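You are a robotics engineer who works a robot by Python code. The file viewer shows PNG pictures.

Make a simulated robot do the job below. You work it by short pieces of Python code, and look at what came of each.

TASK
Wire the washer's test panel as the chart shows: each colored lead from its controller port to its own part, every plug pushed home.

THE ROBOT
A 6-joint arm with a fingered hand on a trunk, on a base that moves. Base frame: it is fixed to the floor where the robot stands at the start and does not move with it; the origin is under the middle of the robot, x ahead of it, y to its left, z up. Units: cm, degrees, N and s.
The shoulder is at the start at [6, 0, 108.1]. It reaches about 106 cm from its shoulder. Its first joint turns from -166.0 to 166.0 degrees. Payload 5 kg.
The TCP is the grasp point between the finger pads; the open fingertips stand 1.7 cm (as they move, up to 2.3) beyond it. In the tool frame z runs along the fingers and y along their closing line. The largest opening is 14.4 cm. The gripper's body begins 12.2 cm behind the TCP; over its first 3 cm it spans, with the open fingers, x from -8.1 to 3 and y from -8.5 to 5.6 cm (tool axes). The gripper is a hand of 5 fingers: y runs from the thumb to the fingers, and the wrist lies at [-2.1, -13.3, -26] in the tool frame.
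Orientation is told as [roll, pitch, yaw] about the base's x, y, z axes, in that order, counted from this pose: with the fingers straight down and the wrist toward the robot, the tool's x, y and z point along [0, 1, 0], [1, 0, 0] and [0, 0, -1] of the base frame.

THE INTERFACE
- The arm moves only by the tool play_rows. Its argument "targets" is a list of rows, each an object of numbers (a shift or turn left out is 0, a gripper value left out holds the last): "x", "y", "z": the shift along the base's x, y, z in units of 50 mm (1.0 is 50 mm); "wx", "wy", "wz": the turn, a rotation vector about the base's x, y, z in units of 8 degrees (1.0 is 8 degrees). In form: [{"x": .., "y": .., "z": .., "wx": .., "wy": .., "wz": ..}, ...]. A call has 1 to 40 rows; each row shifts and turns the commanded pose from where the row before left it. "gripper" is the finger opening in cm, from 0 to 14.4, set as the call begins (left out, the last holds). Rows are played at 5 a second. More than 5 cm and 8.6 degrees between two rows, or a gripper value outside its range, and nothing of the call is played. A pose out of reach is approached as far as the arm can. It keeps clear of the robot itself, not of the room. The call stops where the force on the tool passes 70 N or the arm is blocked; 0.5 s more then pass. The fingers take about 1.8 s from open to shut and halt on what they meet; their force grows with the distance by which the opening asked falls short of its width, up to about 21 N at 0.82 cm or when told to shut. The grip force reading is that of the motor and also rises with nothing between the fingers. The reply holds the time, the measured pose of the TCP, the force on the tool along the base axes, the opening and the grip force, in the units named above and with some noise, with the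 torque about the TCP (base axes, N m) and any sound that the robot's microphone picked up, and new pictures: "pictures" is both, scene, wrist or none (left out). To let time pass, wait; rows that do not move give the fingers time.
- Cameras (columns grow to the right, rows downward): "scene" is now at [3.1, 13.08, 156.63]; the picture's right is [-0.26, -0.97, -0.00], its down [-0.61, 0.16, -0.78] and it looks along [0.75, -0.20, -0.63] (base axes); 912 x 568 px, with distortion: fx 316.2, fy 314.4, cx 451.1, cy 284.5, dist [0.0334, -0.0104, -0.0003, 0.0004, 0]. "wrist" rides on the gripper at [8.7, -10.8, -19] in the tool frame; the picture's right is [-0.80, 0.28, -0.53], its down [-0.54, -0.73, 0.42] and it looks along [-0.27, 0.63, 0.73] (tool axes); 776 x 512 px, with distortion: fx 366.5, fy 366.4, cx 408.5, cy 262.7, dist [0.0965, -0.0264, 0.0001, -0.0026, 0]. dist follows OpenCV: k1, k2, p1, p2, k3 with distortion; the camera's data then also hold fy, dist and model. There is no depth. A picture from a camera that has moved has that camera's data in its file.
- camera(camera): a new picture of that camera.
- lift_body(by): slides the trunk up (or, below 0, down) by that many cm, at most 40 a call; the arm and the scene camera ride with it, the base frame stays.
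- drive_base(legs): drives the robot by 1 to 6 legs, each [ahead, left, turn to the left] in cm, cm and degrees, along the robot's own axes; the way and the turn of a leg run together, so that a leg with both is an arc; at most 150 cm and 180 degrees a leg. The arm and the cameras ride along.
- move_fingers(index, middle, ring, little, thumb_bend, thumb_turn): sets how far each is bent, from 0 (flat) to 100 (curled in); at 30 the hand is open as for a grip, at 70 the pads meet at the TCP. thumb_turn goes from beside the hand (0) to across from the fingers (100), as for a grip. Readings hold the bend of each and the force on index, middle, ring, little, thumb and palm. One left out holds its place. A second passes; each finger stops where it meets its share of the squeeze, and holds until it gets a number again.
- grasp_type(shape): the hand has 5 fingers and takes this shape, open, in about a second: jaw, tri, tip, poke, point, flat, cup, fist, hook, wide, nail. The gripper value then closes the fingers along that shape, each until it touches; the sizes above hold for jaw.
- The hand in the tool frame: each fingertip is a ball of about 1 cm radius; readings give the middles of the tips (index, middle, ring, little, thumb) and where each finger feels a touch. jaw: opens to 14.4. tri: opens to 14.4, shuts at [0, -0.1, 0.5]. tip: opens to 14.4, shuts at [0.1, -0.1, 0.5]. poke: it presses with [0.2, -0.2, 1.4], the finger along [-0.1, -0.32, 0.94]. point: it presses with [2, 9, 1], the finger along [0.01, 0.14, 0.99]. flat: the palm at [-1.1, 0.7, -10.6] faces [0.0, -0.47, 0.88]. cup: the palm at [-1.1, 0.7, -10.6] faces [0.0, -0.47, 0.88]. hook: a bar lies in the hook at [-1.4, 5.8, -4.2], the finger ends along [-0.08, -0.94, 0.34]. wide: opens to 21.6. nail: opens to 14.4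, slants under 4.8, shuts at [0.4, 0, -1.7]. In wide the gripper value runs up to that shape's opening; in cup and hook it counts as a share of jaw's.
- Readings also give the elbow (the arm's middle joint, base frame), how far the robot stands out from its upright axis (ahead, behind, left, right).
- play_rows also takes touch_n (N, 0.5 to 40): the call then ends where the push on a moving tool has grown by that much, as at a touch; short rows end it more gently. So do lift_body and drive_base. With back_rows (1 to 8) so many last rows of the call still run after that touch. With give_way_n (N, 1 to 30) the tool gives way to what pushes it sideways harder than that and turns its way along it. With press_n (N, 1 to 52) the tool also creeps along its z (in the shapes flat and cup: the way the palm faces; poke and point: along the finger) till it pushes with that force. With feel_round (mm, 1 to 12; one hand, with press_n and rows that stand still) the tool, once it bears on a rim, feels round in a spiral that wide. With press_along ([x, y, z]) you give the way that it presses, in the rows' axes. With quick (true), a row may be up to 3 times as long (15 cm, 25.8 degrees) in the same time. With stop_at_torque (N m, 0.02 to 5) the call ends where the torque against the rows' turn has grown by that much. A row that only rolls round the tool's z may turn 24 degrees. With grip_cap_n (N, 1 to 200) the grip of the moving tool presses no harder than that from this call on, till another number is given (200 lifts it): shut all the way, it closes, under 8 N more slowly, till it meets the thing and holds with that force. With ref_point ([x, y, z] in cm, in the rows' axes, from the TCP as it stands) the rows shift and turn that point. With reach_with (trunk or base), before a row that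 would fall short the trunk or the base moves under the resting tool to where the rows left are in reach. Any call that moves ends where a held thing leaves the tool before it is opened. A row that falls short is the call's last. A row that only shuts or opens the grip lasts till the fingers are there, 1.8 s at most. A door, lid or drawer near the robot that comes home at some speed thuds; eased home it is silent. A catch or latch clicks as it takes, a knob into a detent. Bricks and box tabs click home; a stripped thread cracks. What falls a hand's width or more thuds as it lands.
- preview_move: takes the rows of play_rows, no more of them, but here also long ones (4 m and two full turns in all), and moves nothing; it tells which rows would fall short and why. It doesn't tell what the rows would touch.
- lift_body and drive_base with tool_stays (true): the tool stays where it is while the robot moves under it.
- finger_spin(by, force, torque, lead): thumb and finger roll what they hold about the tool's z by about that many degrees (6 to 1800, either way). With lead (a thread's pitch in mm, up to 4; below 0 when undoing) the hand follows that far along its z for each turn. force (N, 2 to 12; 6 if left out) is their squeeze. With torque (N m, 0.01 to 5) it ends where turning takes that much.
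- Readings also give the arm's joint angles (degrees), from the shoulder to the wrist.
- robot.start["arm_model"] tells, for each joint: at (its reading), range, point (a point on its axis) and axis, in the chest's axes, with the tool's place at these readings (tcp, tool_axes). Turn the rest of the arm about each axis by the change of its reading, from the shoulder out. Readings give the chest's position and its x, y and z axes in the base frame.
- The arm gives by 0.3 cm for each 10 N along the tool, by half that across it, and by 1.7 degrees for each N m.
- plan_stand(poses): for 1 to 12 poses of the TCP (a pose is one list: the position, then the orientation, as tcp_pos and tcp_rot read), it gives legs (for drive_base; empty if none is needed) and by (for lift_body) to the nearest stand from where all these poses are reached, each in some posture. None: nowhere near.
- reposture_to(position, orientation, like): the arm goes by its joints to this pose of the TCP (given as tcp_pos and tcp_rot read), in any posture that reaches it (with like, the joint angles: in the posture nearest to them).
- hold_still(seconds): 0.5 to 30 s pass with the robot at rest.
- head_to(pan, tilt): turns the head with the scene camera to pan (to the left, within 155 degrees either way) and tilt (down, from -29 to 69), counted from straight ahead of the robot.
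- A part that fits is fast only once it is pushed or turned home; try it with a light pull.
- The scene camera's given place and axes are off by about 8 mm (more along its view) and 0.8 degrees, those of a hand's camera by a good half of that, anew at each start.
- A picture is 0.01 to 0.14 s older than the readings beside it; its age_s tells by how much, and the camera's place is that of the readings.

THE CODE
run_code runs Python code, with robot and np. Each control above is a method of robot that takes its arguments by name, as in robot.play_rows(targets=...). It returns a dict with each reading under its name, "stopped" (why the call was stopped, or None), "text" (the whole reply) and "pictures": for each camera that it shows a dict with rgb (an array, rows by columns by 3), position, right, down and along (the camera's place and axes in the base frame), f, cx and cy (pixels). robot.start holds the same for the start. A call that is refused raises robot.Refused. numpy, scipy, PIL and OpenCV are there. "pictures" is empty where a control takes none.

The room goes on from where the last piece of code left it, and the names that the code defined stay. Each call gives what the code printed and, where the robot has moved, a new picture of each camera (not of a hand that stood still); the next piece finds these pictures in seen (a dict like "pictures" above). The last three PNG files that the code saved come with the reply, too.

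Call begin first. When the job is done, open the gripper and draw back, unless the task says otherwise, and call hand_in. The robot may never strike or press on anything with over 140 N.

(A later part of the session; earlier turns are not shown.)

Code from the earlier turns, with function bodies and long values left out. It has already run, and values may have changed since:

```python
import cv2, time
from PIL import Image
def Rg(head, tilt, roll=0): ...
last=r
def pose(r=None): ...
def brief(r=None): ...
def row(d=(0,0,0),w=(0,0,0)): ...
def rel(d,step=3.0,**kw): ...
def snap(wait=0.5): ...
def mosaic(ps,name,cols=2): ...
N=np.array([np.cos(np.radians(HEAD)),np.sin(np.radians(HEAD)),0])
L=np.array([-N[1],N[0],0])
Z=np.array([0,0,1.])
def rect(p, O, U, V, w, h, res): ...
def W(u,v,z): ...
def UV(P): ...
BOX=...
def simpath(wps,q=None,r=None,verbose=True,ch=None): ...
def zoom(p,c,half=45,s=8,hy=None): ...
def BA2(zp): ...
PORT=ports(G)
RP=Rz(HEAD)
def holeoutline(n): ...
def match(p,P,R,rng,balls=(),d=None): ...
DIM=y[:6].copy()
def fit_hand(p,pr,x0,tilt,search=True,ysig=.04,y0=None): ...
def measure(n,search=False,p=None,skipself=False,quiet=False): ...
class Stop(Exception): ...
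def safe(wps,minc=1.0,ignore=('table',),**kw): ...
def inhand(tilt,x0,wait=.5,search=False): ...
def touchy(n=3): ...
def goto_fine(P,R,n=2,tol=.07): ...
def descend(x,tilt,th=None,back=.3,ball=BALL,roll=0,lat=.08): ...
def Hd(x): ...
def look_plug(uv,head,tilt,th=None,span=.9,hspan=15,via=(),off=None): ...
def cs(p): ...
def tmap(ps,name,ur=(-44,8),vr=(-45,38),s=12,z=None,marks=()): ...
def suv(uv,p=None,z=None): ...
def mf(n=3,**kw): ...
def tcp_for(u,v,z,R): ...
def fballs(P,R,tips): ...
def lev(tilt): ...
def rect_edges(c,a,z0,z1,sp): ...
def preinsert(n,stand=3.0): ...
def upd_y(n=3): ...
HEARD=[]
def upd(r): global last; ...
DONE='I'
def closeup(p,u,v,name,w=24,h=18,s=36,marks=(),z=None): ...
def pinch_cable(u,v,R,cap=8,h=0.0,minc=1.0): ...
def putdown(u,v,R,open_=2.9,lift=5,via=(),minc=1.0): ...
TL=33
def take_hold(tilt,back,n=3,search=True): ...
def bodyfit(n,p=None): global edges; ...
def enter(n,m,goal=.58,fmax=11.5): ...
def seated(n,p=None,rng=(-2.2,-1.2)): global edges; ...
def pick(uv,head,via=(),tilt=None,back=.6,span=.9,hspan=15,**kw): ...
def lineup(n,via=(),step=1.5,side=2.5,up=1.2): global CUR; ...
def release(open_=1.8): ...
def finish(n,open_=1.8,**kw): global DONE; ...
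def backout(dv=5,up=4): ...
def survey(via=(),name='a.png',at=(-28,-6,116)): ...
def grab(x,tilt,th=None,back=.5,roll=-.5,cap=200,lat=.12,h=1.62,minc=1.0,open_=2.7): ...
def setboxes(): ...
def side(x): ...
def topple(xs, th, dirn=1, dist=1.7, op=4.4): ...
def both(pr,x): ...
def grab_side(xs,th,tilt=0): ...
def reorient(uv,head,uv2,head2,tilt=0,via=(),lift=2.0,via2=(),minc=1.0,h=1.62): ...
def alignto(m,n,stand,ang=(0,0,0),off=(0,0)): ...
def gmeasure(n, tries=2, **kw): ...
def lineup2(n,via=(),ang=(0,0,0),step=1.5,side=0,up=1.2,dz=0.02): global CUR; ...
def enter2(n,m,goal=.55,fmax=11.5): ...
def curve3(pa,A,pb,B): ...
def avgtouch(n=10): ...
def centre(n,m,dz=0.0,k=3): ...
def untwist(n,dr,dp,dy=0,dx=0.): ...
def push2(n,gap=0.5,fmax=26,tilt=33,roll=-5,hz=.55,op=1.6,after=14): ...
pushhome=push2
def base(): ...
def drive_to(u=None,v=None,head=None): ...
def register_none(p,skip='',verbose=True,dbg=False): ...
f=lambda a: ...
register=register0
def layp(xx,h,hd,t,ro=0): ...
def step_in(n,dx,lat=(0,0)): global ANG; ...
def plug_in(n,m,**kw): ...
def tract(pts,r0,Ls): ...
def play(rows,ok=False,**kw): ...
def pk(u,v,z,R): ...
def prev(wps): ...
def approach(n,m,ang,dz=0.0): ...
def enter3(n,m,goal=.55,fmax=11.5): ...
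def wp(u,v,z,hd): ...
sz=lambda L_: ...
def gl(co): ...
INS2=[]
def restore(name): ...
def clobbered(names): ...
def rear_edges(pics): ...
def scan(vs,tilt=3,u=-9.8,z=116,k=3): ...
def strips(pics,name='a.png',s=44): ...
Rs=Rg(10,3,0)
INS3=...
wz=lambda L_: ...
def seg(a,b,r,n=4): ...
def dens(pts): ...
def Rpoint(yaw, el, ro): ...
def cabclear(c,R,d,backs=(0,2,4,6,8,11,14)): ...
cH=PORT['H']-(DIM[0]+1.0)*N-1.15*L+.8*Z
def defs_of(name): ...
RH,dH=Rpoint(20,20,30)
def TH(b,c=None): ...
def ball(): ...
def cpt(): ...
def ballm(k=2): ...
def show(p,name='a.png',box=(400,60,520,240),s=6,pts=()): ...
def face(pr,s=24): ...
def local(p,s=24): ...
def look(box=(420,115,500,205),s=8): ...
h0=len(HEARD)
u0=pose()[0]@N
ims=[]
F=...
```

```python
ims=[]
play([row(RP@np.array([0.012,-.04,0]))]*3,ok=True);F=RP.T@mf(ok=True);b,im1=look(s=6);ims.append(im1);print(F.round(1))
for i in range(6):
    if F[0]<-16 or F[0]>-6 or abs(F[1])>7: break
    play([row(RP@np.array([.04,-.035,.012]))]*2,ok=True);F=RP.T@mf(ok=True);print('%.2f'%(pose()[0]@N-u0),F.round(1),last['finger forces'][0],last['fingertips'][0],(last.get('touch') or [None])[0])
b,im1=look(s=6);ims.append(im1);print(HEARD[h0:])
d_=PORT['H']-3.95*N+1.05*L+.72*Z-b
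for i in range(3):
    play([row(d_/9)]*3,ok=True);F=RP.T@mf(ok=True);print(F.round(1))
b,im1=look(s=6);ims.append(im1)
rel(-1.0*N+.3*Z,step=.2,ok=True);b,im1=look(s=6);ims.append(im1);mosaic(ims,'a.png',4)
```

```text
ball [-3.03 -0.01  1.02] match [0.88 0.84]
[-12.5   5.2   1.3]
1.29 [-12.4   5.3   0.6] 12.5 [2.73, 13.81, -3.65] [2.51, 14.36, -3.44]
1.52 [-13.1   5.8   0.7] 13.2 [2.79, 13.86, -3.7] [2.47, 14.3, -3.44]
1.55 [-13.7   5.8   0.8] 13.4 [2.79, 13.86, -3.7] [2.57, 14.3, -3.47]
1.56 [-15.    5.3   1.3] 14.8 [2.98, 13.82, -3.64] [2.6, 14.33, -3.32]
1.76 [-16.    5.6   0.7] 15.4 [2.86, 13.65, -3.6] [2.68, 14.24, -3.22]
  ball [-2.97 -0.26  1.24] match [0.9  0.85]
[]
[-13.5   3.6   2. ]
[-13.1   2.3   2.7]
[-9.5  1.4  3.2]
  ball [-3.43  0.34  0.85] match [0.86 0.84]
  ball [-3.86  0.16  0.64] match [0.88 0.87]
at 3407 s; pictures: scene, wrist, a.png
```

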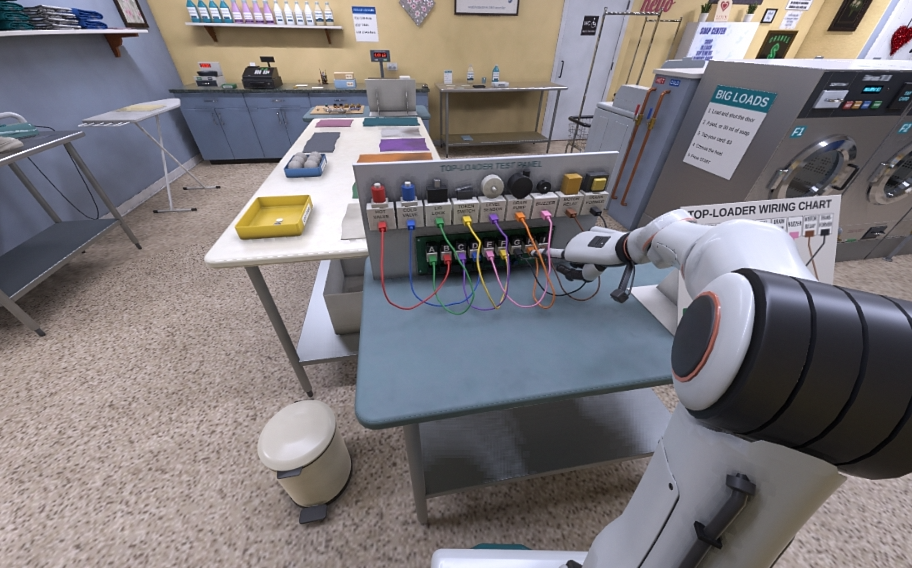

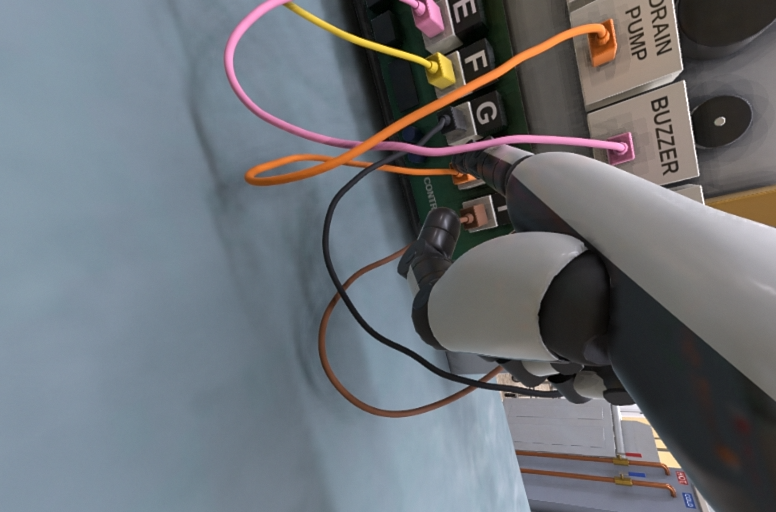

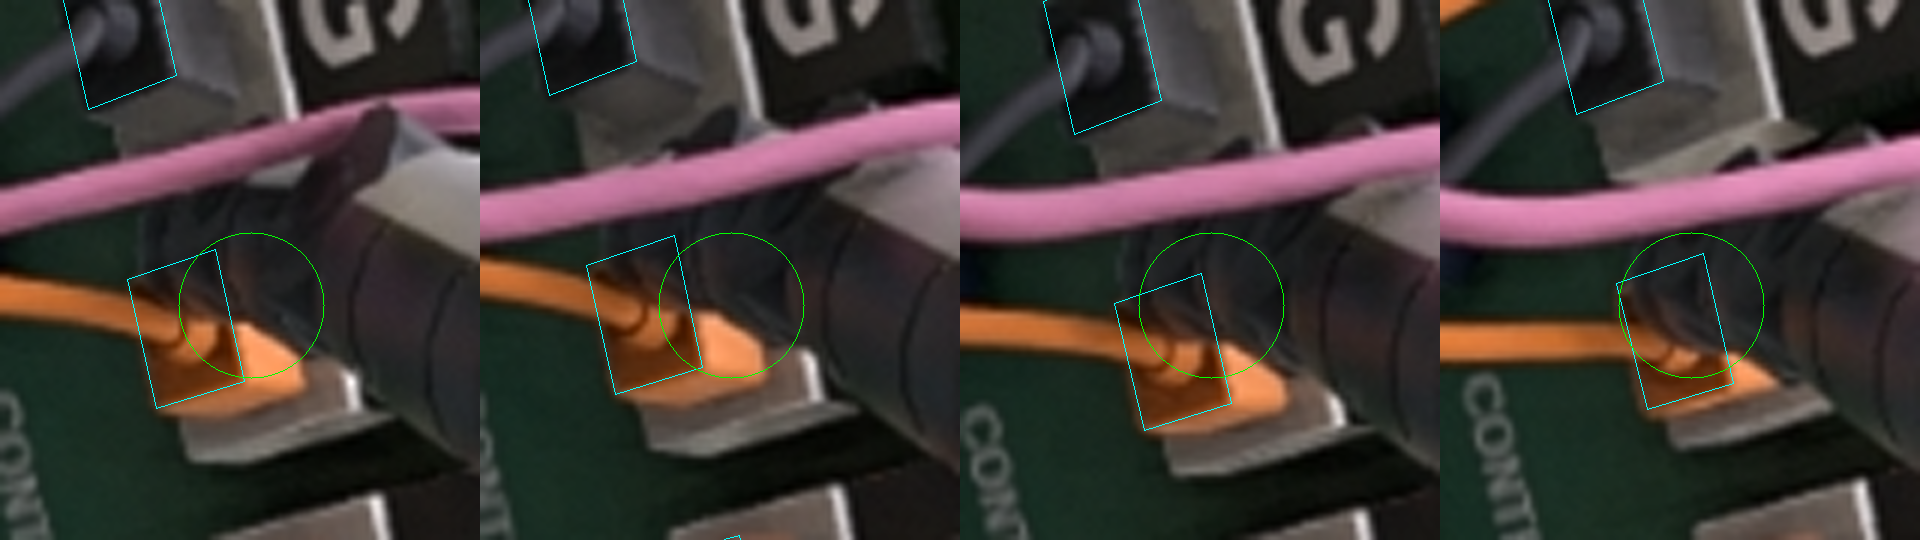

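```python
def gorel(d,step=.4,tn=2.5):
    P0=pose()[0];d=np.array(d,float)
    for k in range(4):
        left=P0+d-pose()[0]
        if np.linalg.norm(left)<.35: return True
        r=rel(left,step=step,touch_n=tn,ok=True)
        if r['stopped']:
            F=mf(ok=True);print('  stop:',r['stopped'][:70],F.round(1))
            if np.linalg.norm(F)>1.8: return False
    return True
print(RP.T@mf());rel(-1.0*N+.6*Z+.2*L,step=.2,ok=True);print(RP.T@mf());b,im0=look()
okk=gorel(cH-3*dH+.4*Z-b);b,im1=look()
if okk: okk=gorel(-19*dH,step=.5)
print(okk);brief();mosaic([im0,im1],'a.png',2)
```

```text
[-0.27  2.25  0.49]
[ 0.13  0.04 -0.04]
  ball [-4.78  0.18  1.16] match [0.81 0.87]
  ball [-6.3  -2.19  2.23] match [0.96 0.88]
  stop: stopped in row 13: the held thing left the tool; the commanded pose is [ 0.5 -0.   0. ]
True
t 3423.0 P [64.81, -26.48, 103.76] rot [-28.0, -4.9, 43.3] F [-0.5, -0.5, 0.6] w 7.37 gf 0.1 q [49.5, -1.6, 0.0, 104.5, 30.3, 72.7, -141.1] stop None {}
at 3423 s; pictures: scene, wrist, a.png
```

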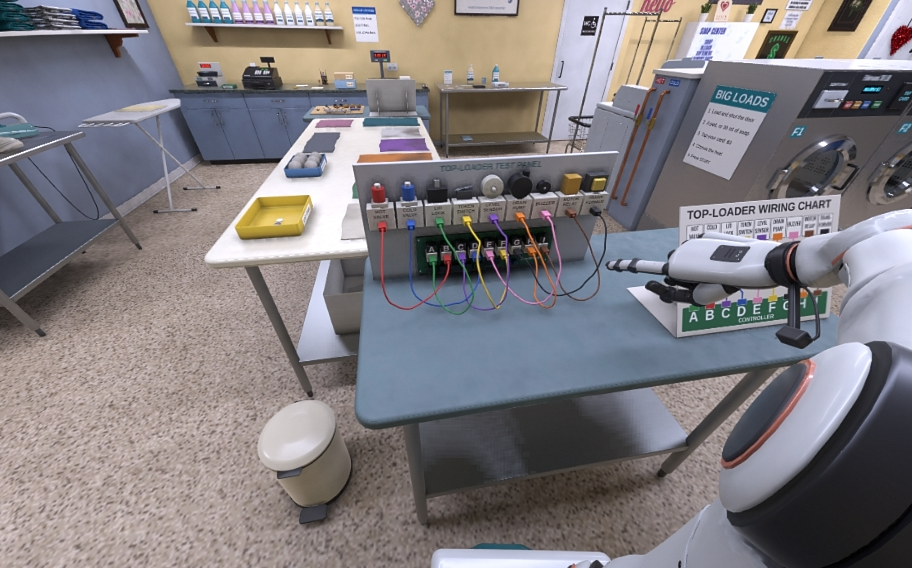

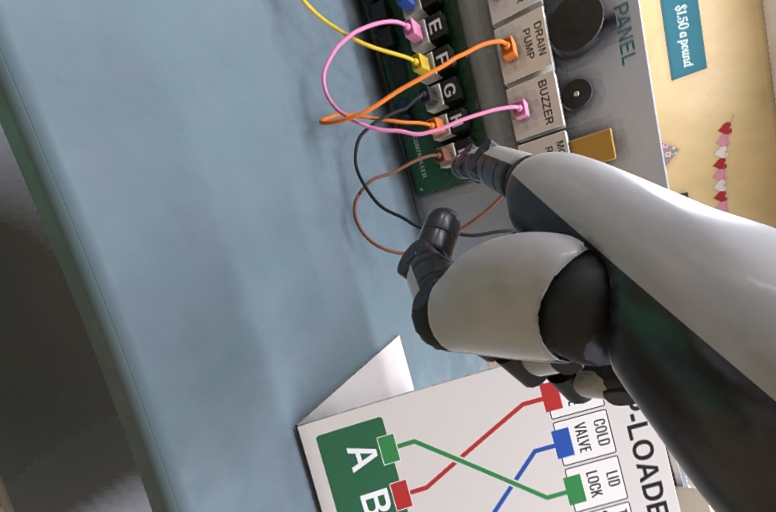

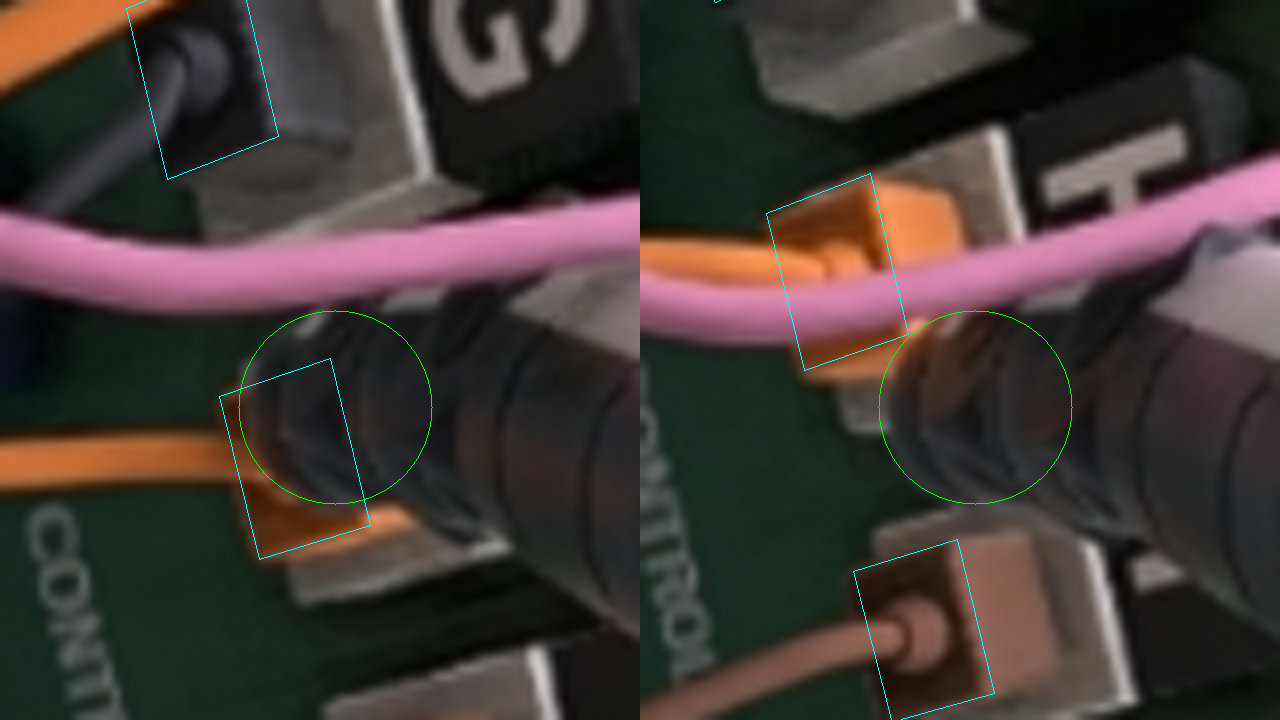

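```python
safe([(pose()[0]-3*N+8*L+7*Z,None),(W(-32,-14,118),Rg(85,8))],step=2,astep=4)
upd(robot.grasp_type(shape='nail'));play([row()]*12,gripper=2.7);print(last['bend'])
ws=[(W(-26,-14,120),Rg(50,15)),(W(-18,-17,120),Rg(10,10)),(tcp_for(-9.8,-19,117,Rs),Rs)]
if prev(ws):
    safe(ws,step=2.5,astep=5)
    INS4=scan([-19,-14.5,-12,-8,-4,2.5,7.5]);strips(INS4)
```

```text
[72.0, 93.0, 95.0, 96.0, 48.0, 100.0]
 preview 11 every row is in reach
at 3450 s; pictures: scene, wrist, a.png
```

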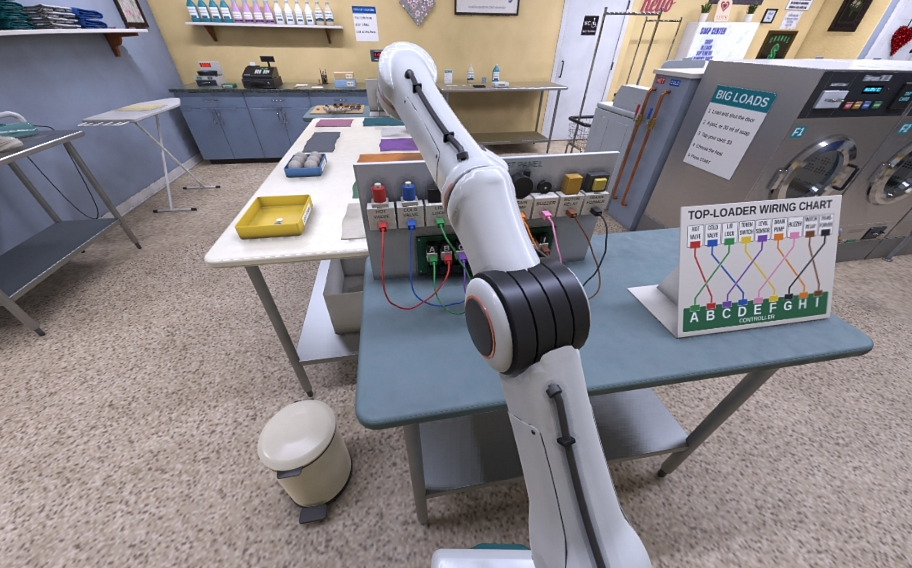

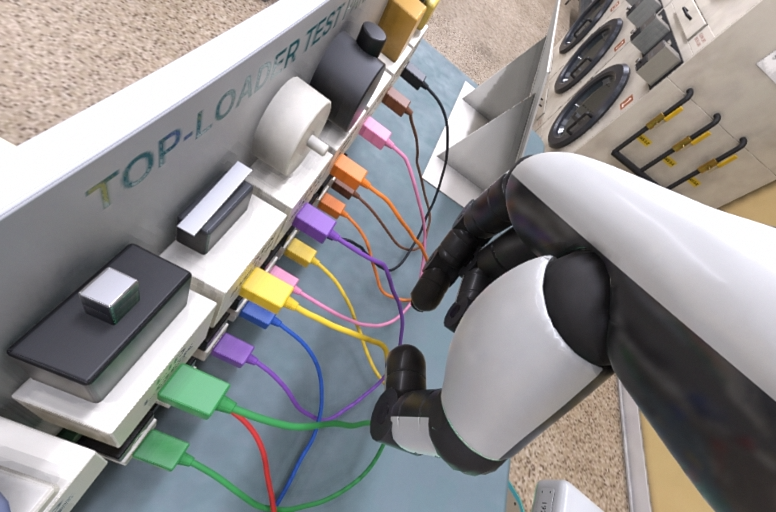

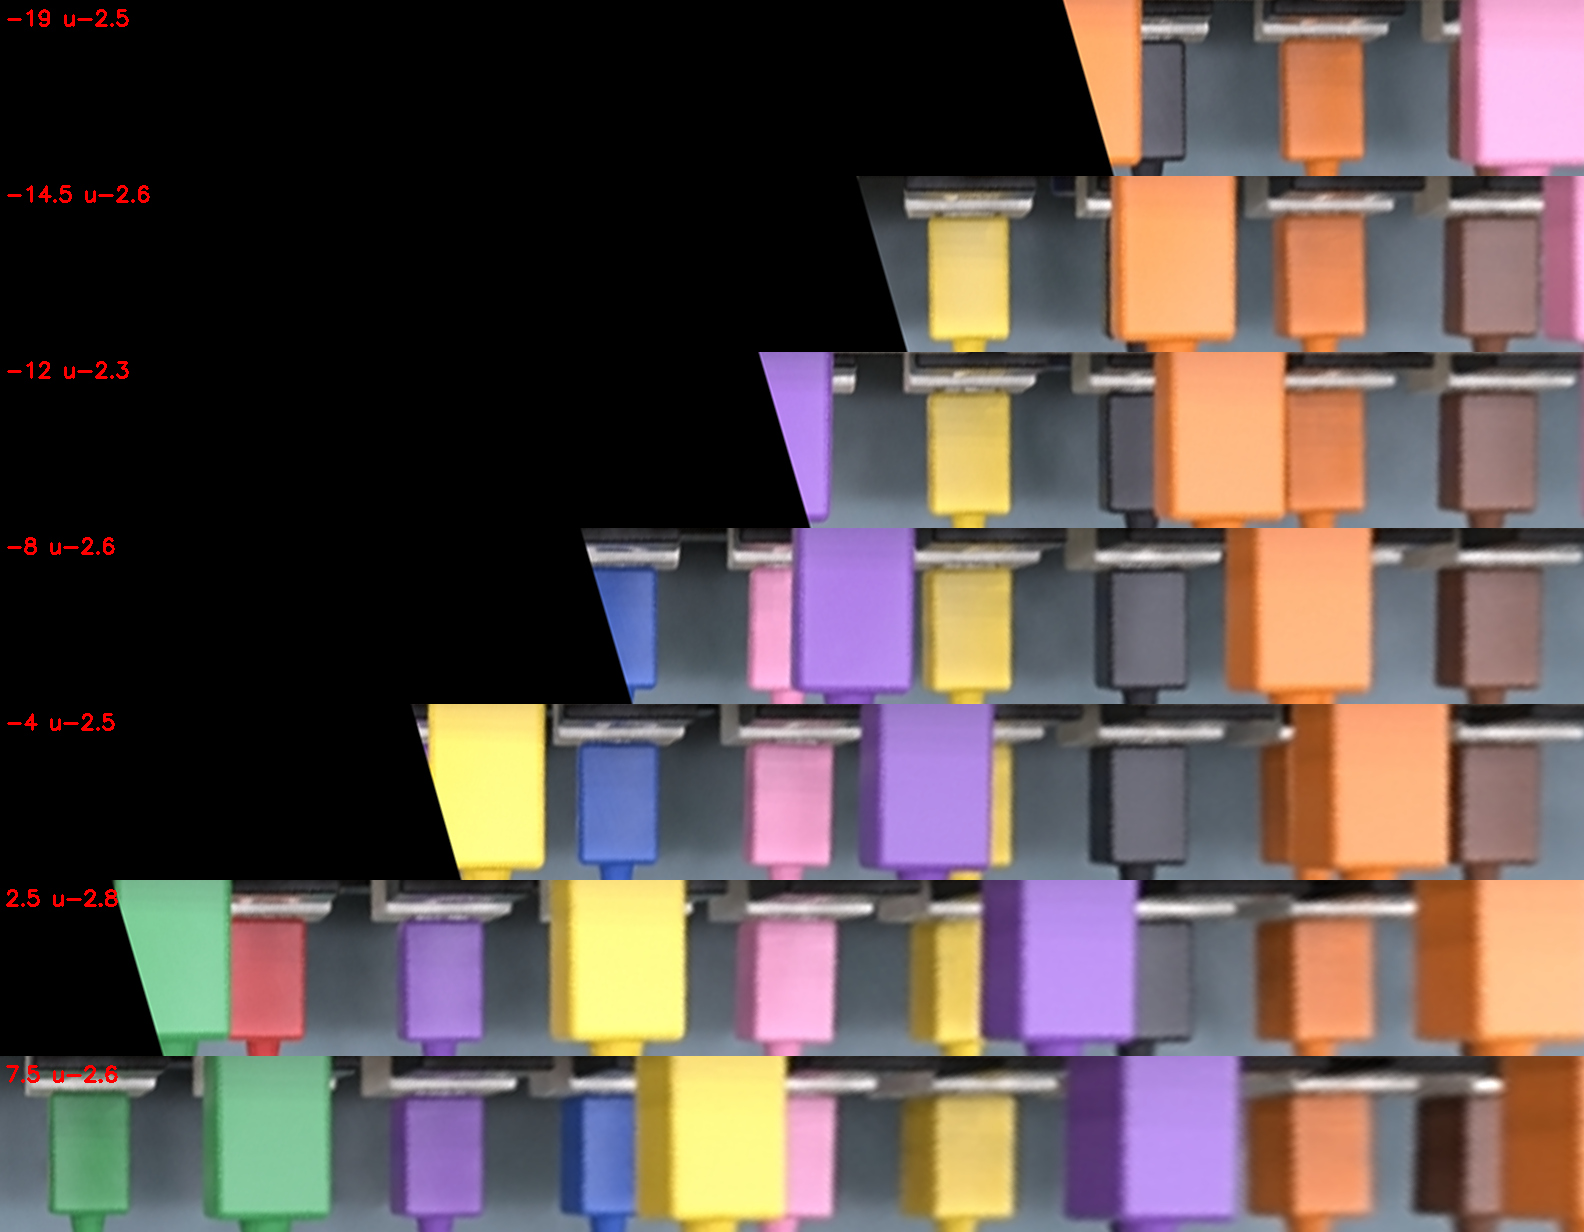

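```python
print('before');rear_edges(INS3);print('after');rear_edges(INS4)
# upper row, from the same straight-down pictures
def ustrips(pics,name='a.png',s=26):
    o=[]
    for v,p in pics:
        pr=register(p,skip=DONE,verbose=False)[0]
        im,_,_=rect(pr,W(-1.3,0,109.42+DIM[2]/2),-L,-N,61,4.4,1/s);cv2.putText(im,'%g'%v,(5,25),0,.7,(255,0,0),2);o.append(im)
    Image.fromarray(np.vstack(o)).save(name)
INS5=scan([14,21],k=2);ustrips(INS4+INS5)
```

```text
before
  7.5  -0.05   .    0.02   .    0.08  0.10   .     .     .  
  2.5    .   -0.00  0.02   .    0.08   .    0.17   .     .  
 -1.0    .     .     .    0.01  0.10   .    0.17   .     .  
 -4.0    .     .     .    0.01  0.10   .    0.16   .    0.15
 -8.0    .     .     .     .     .    0.13  0.18   .    0.18
-12.0    .     .     .     .     .    0.14   .    0.18  0.18
-14.5    .     .     .     .     .     .     .    0.17   .  
-19.0    .     .     .     .     .     .     .    0.19   .  
A 1 [-0.05  2.86] [0. 0.]
B 1 [-0.   2.9] [0. 0.]
C 2 [0.02 2.9 ] [0.   0.01]
D 2 [0.01 2.89] [0.   0.01]
E 4 [0.09 2.98] [0.01 0.01]
F 3 [0.13 3.01] [0.02 0.01]
G 4 [0.17 3.04] [0.01 0.01]
H 3 [0.18 3.05] [0.01 0.01]
I 3 [0.18 3.04] [0.01 0.02]
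after
-19.0    .     .     .     .     .     .     .    0.05   .  
-14.5    .     .     .     .     .     .     .    0.06   .  
-12.0    .     .     .     .     .    0.13   .    0.03  0.16
 -8.0    .     .     .     .     .    0.14  0.18   .    0.18
 -4.0    .     .     .    0.01  0.12   .    0.17   .    0.17
  2.5    .    0.01  0.04   .    0.12   .    0.18   .     .  
  7.5  -0.05   .    0.02   .    0.11  0.11   .     .     .  
A 1 [-0.05  2.86] [0. 0.]
B 1 [0.01 2.91] [0. 0.]
C 2 [0.03 2.92] [0.01 0.01]
D 1 [0.01 2.9 ] [0. 0.]
E 3 [0.12 3.  ] [0.01 0.  ]
F 3 [0.13 3.01] [0.01 0.01]
G 3 [0.18 3.04] [0.01 0.01]
H 3 [0.05 2.92] [0.01 0.01]
I 3 [0.17 3.04] [0.01 0.01]
  sim [-10.06  21.   114.23] [ -35.   42.   25. -115.  164.   22.] err 1.34 jump 7 {}
Traceback (most recent call last):
  File "code300", line 9, in <module>
    INS5=scan([14,21],k=2);ustrips(INS4+INS5)
  File "code271", line 4, in scan
    safe([(tcp_for(u,v,z,R),R)],step=1.5,astep=3,touch_n=None) if False else safe([(tcp_for(u,v,z,R),R)],step=1.5,astep=3)
                                                                             ~~~~^^^^^^^^^^^^^^^^^^^^^^^^^^^^^^^^^^^^^^^^^
  File "code34", line 14, in safe
    simpath(wps);raise Stop('unsafe err %.2f jump %d %s'%(e,j,bad))
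                 ^^^^^^^^^^^^^^^^^^^^^^^^^^^^^^^^^^^^^^^^^^^^^^^^^^
Stop: unsafe err 1.34 jump 7 {}
at 3453 s; pictures: scene, wrist
```

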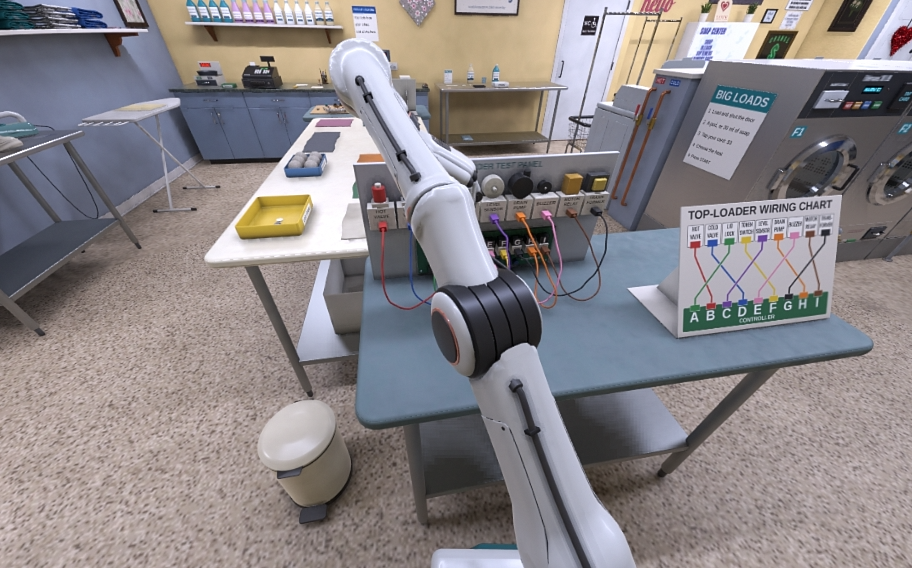

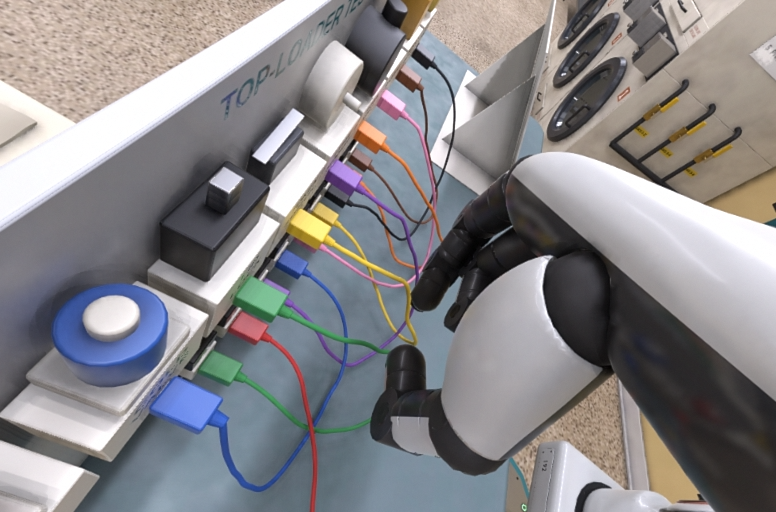

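```python
def tiles(pics,names,z0,S=130,lat=(2,20)):
    out=[]
    prs=[(register(p,skip=DONE,verbose=False)[0]) for v,p in pics]
    for n in names:
        vn=UV(PORT[n])[1];acc=[]
        for pr in prs:
            c=UV(pr['position']);t=(109.42-99.06)/(c[2]-99.06);vx=vn+(c[1]-vn)*t
            if n in 'ABCDEFGHI' and min(abs(vx-k*7) for k in range(-4,5))<1.75: continue
            if not lat[0]<c[1]-vn<lat[1]: continue
            acc.append(rect(pr,W(-1.3,vn,z0+DIM[2]/2),-L,-N,1.5,4.2,1/S)[0].astype(float))
        im=np.mean(acc,0).astype('u1') if acc else np.zeros((int(4.2*S),int(1.5*S),3),'u1')
        im=cv2.resize(im,(195,546))
        for u in (0,-DIM[0]):
            y=int(round((.8-u)*S));im[y,::8]=(0,255,255)
        cv2.putText(im,'%s %d'%(n,len(acc)),(5,300),0,.8,(255,255,255),2);out.append(im)
    return np.hstack(out)
Image.fromarray(np.vstack([tiles(INS3+INS2,'ABCDEFGHI',98.43),tiles(INS4,'ABCDEFGHI',98.43),tiles(INS4+INS3,'123456789',109.42)])).save('a.png')
```

```text
at 3453 s; pictures: a.png
```

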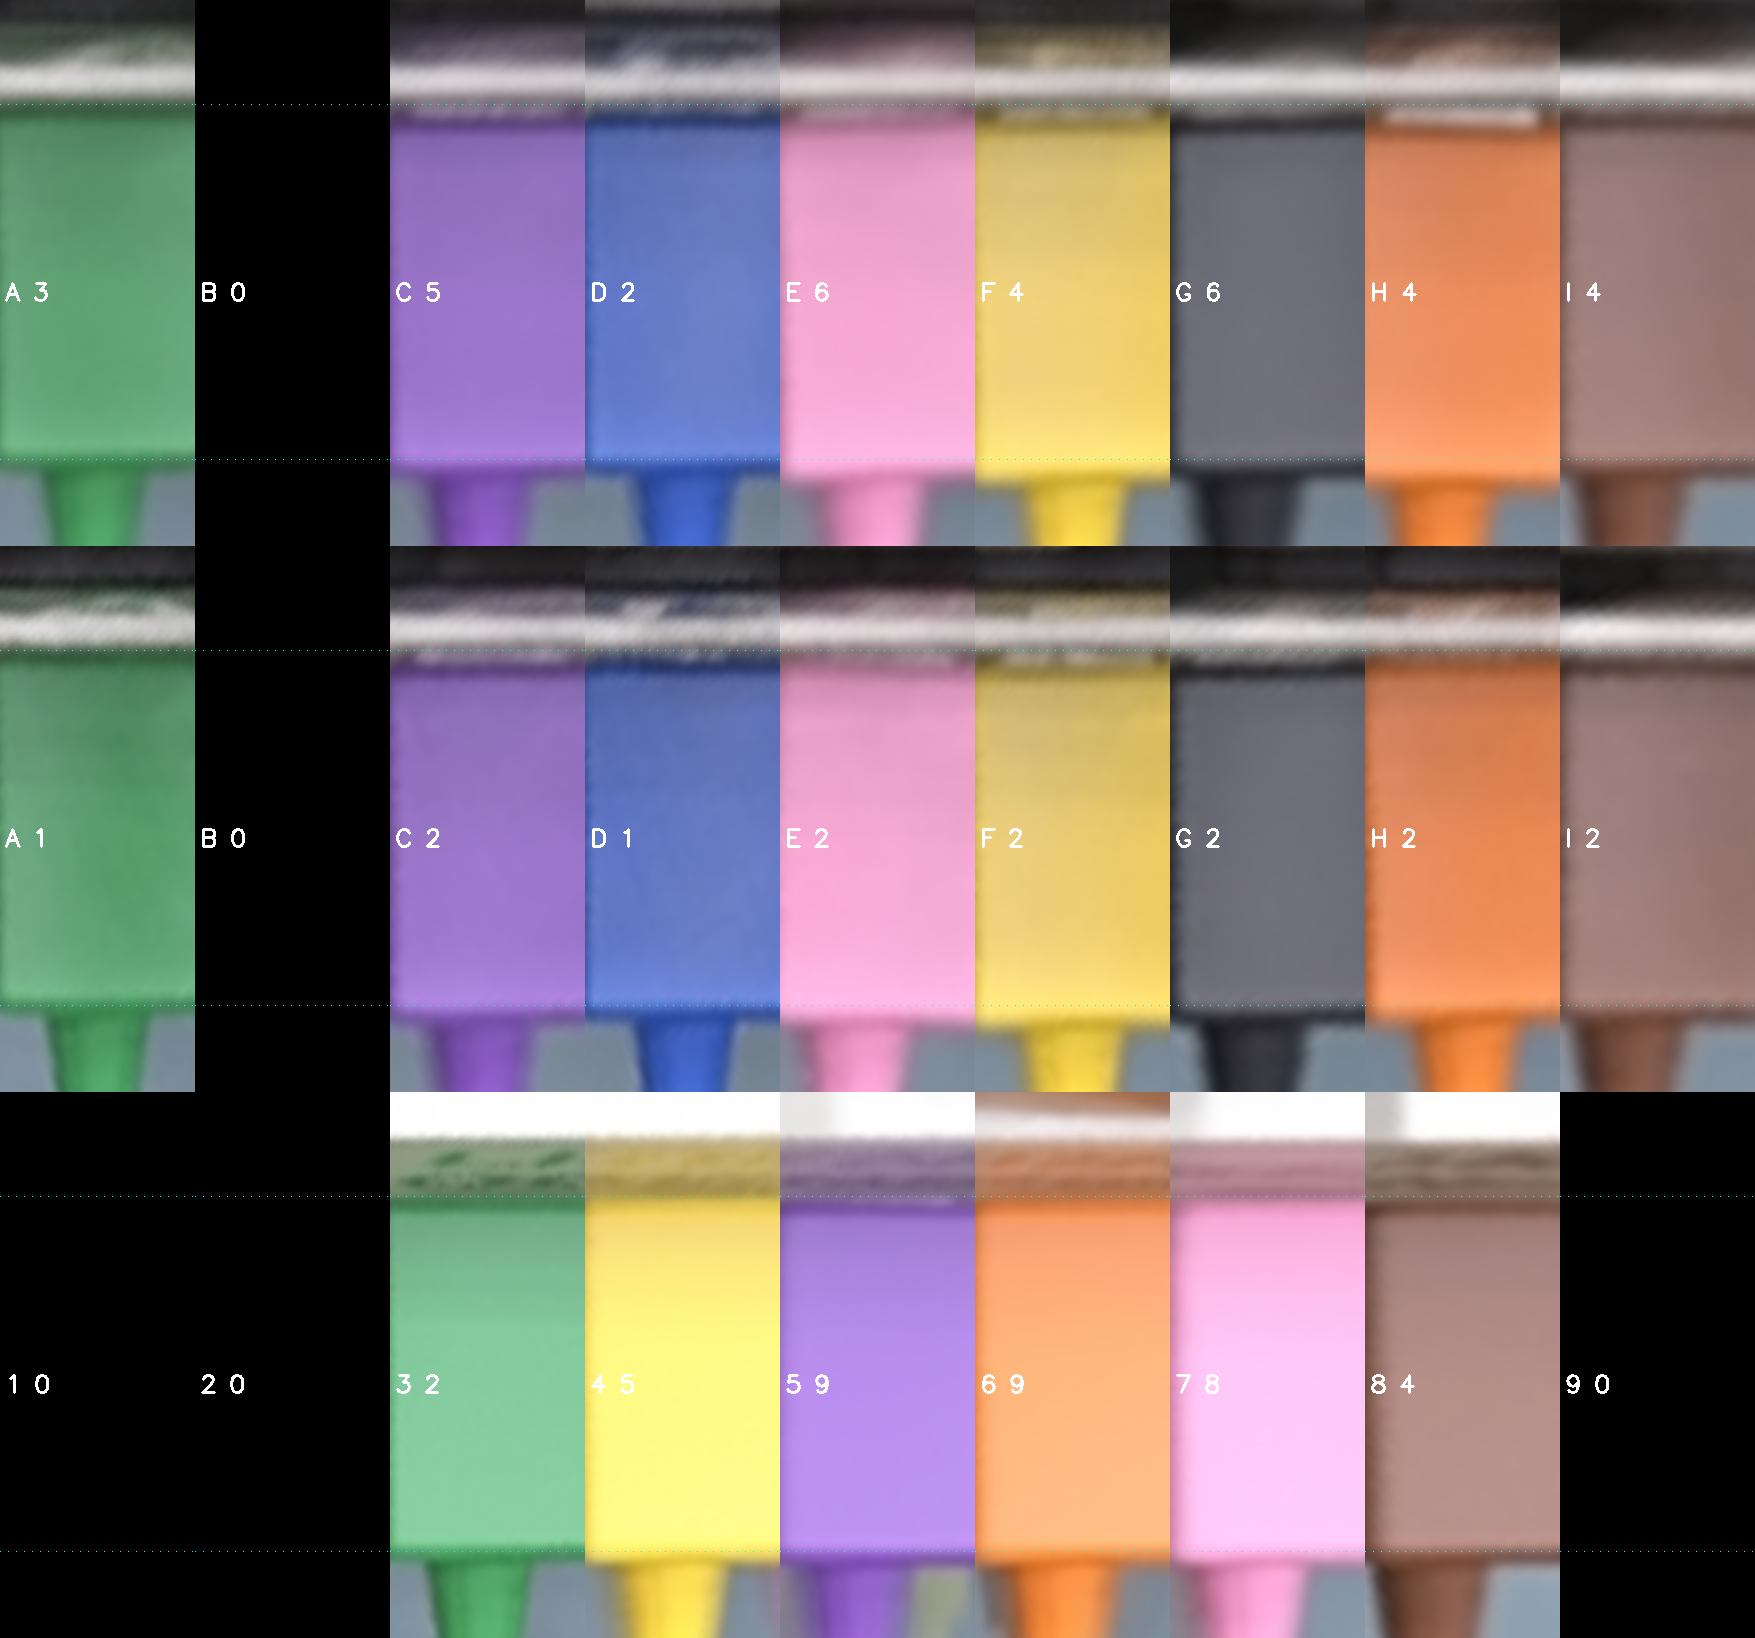

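```python
R_=Rg(10,15,0);ws=[(tcp_for(-8,14,117,R_),R_),(tcp_for(-8,23,117,R_),R_)];simpath(ws)
INS6=[]
if prev(ws):
    INS6=scan([14,18,23,10,3],tilt=15,u=-8,z=117,k=3)
    R_=Rg(10,10,0);ws=[(tcp_for(-9,-20,117,R_),R_),(tcp_for(-9,-26,117,R_),R_)];simpath(ws)
    INS6+=scan([-22,-26],tilt=10,u=-9,z=117,k=3)
    Image.fromarray(np.vstack([tiles(INS6,'1239',109.42,lat=(-1,19)),tiles(INS6,'ABCD',98.43,lat=(-1,20))])).save('a.png')
```

```text
sim [ -7.89  14.   115.22] [-29.  29.  46. -85. 127.  60.] err 0.00 jump 21 {}
  sim [ -7.89  23.   115.22] [ -37.   41.   26. -102.  147.   46.] err 0.00 jump 21 {}
 preview 4 every row is in reach
  sim [ -9.04 -20.   115.22] [  4.  29.  46. -66. 105.  42.] err 0.00 jump 4 {}
  sim [ -9.04 -26.   115.22] [  9.  34.  37. -64. 104.  36.] err 0.00 jump 5 {}
at 3469 s; pictures: scene, wrist, a.png
```

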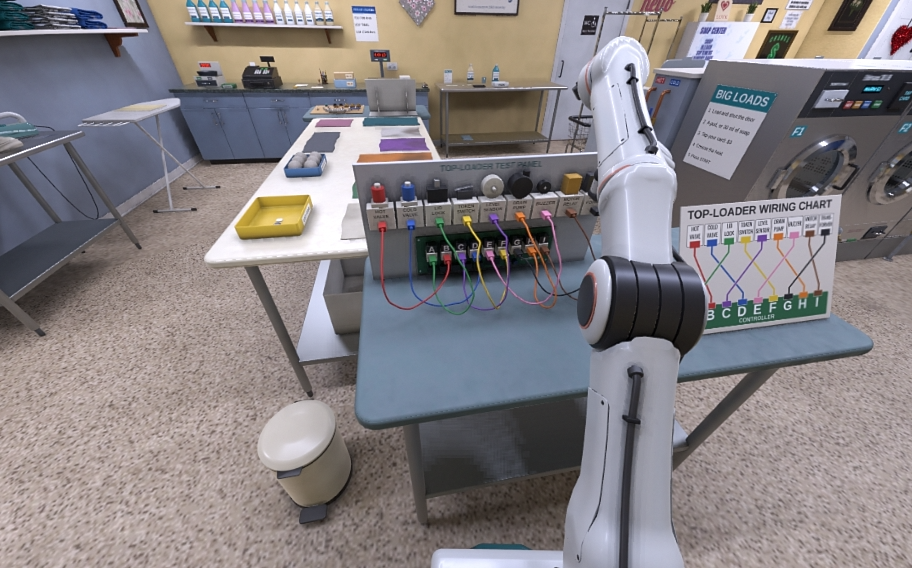

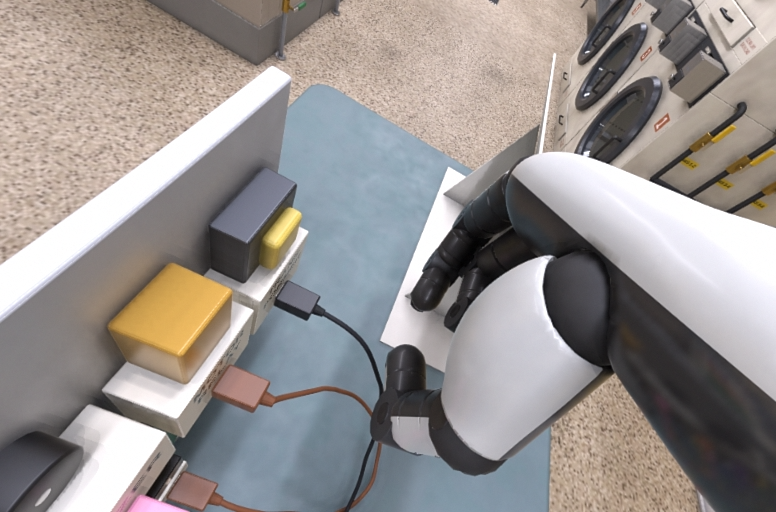

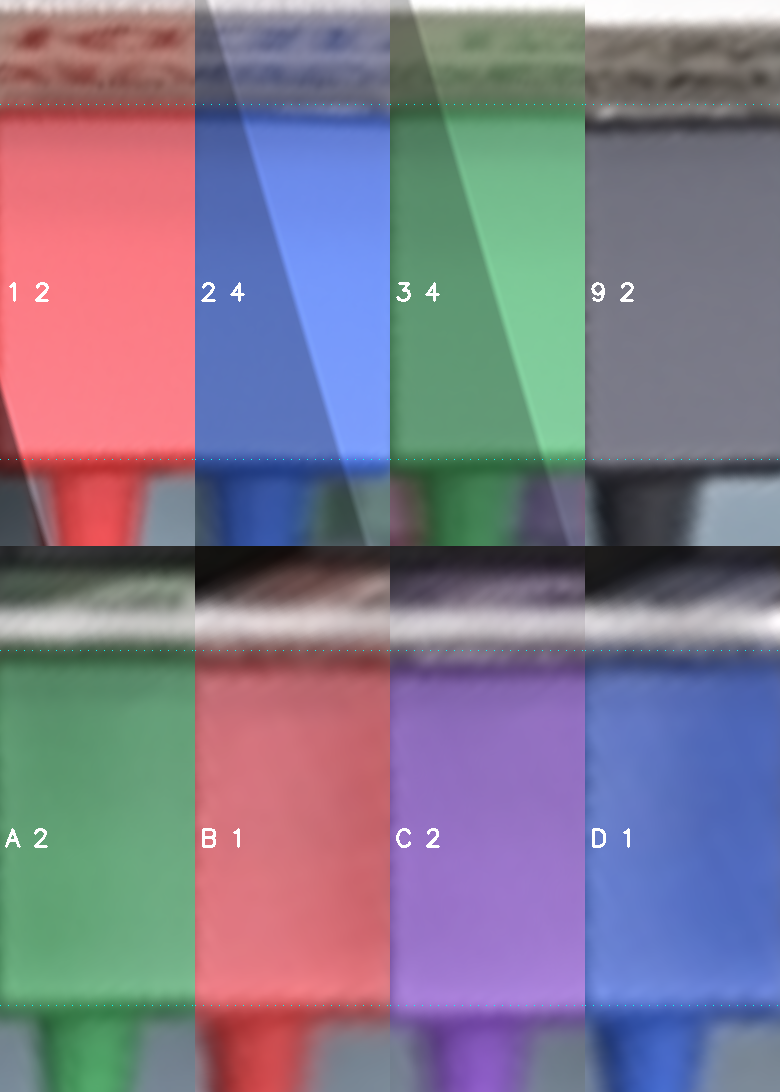

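```python
R_=Rg(10,TL,-2);safe([(tcp_for(-7,-27,116,R_),R_)],step=1.2,astep=4)
h0=len(HEARD);pp_=pushhome('9',gap=.1,fmax=16,roll=-2,hz=.5);p=snap();gap,im=seated('9',p);mosaic([zoom(pp_,(390,325),36,6),im],'a.png',2);print(HEARD[h0:]);brief()
```

```text
start F [0.1 0.4 0.1] touch 0.25; 0.14:-5 0.20:-8 0.23:-9 0.30:-13 0.31:-16 0.39:-16 end F [-19.8   1.3  -1. ] [0.0, 0.0, 0.0, 0.0, 21.2, 0.0] [None, None, None, None, [0.98, -0.81, -0.68]]
 port 9 gap 0.05 [-0.06  0.01  0.74  2.2   0.02] e 0.22
[]
t 3496.3 P [92.29, -19.44, 110.56] rot [32.9, -2.2, -79.7] F [0.28, -0.2, 0.43] w 1.38 gf 0.1 q [12.1, 20.2, 0.0, 71.7, -48.3, 56.5, 76.3] stop None {}
at 3496 s; pictures: scene, wrist, a.png
```

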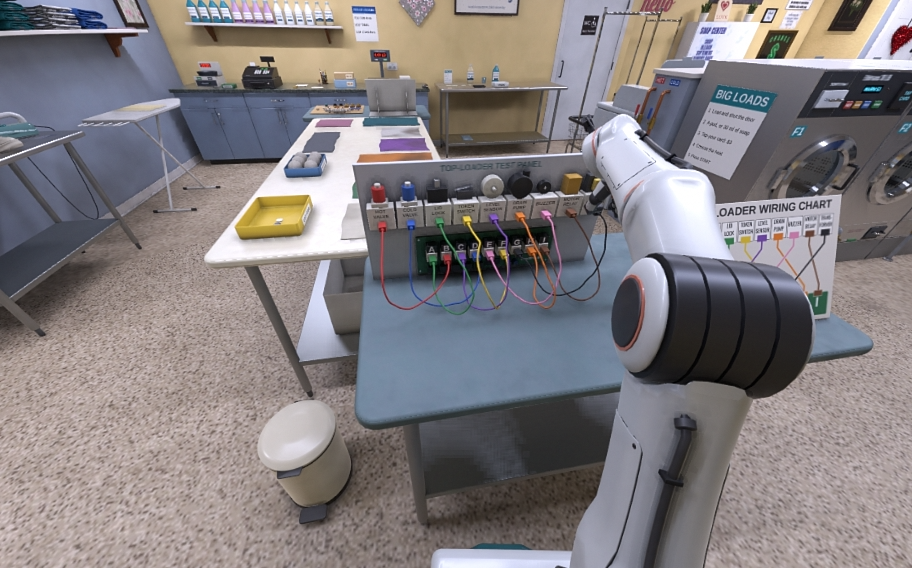

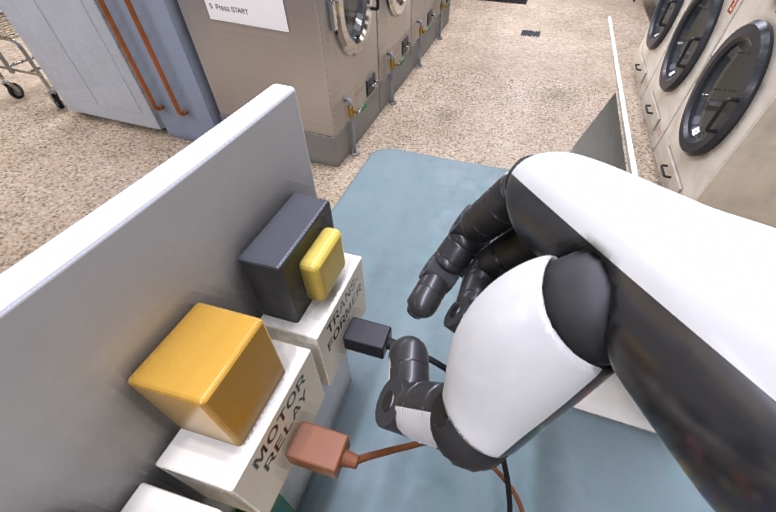

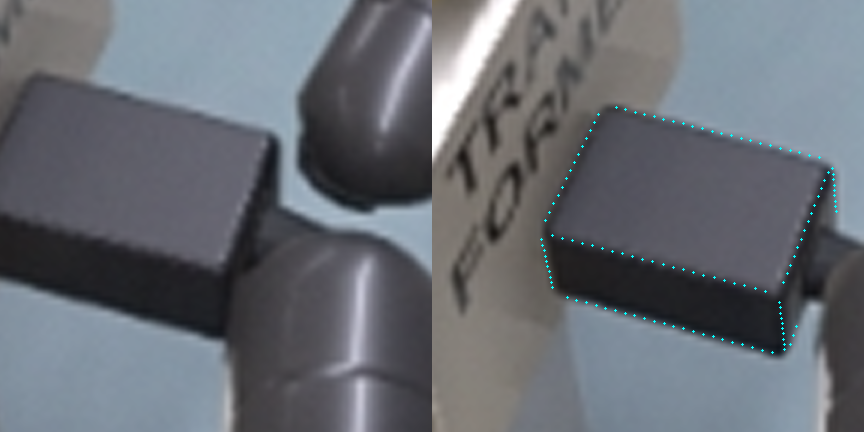

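```python
P,R=pose();safe([(P-1.5*N+4.5*Z,None)],step=1.0,gripper=2.7,ignore=('table',)+tuple(k for k in BOX if k.startswith('plug')))
INS7=scan([-26,-22],tilt=10,u=-9,z=117,k=3);t9=tiles(INS7,'89',109.42,lat=(-1,19))
safe([(W(-22,-16,122),Rg(10,15)),(W(-30,-8,124),Rg(50,15)),(W(-34,-4,124),Rg(85,8))],step=2.5,astep=5)
pw_=snap()
ws=[(W(-36,-24,126),Rg(100,8))];simpath(ws);prev(ws)
Image.fromarray(t9).save('b.png');Image.fromarray(pw_['rgb']).resize((1552,1024),Image.LANCZOS).save('a.png')
```

```text
sim [-36. -24. 126.] [ 48.   8.  58.  -6. 120. -86.] err 0.00 jump 10 {}
 preview 4 every row is in reach
at 3508 s; pictures: scene, wrist, b.png, a.png
```

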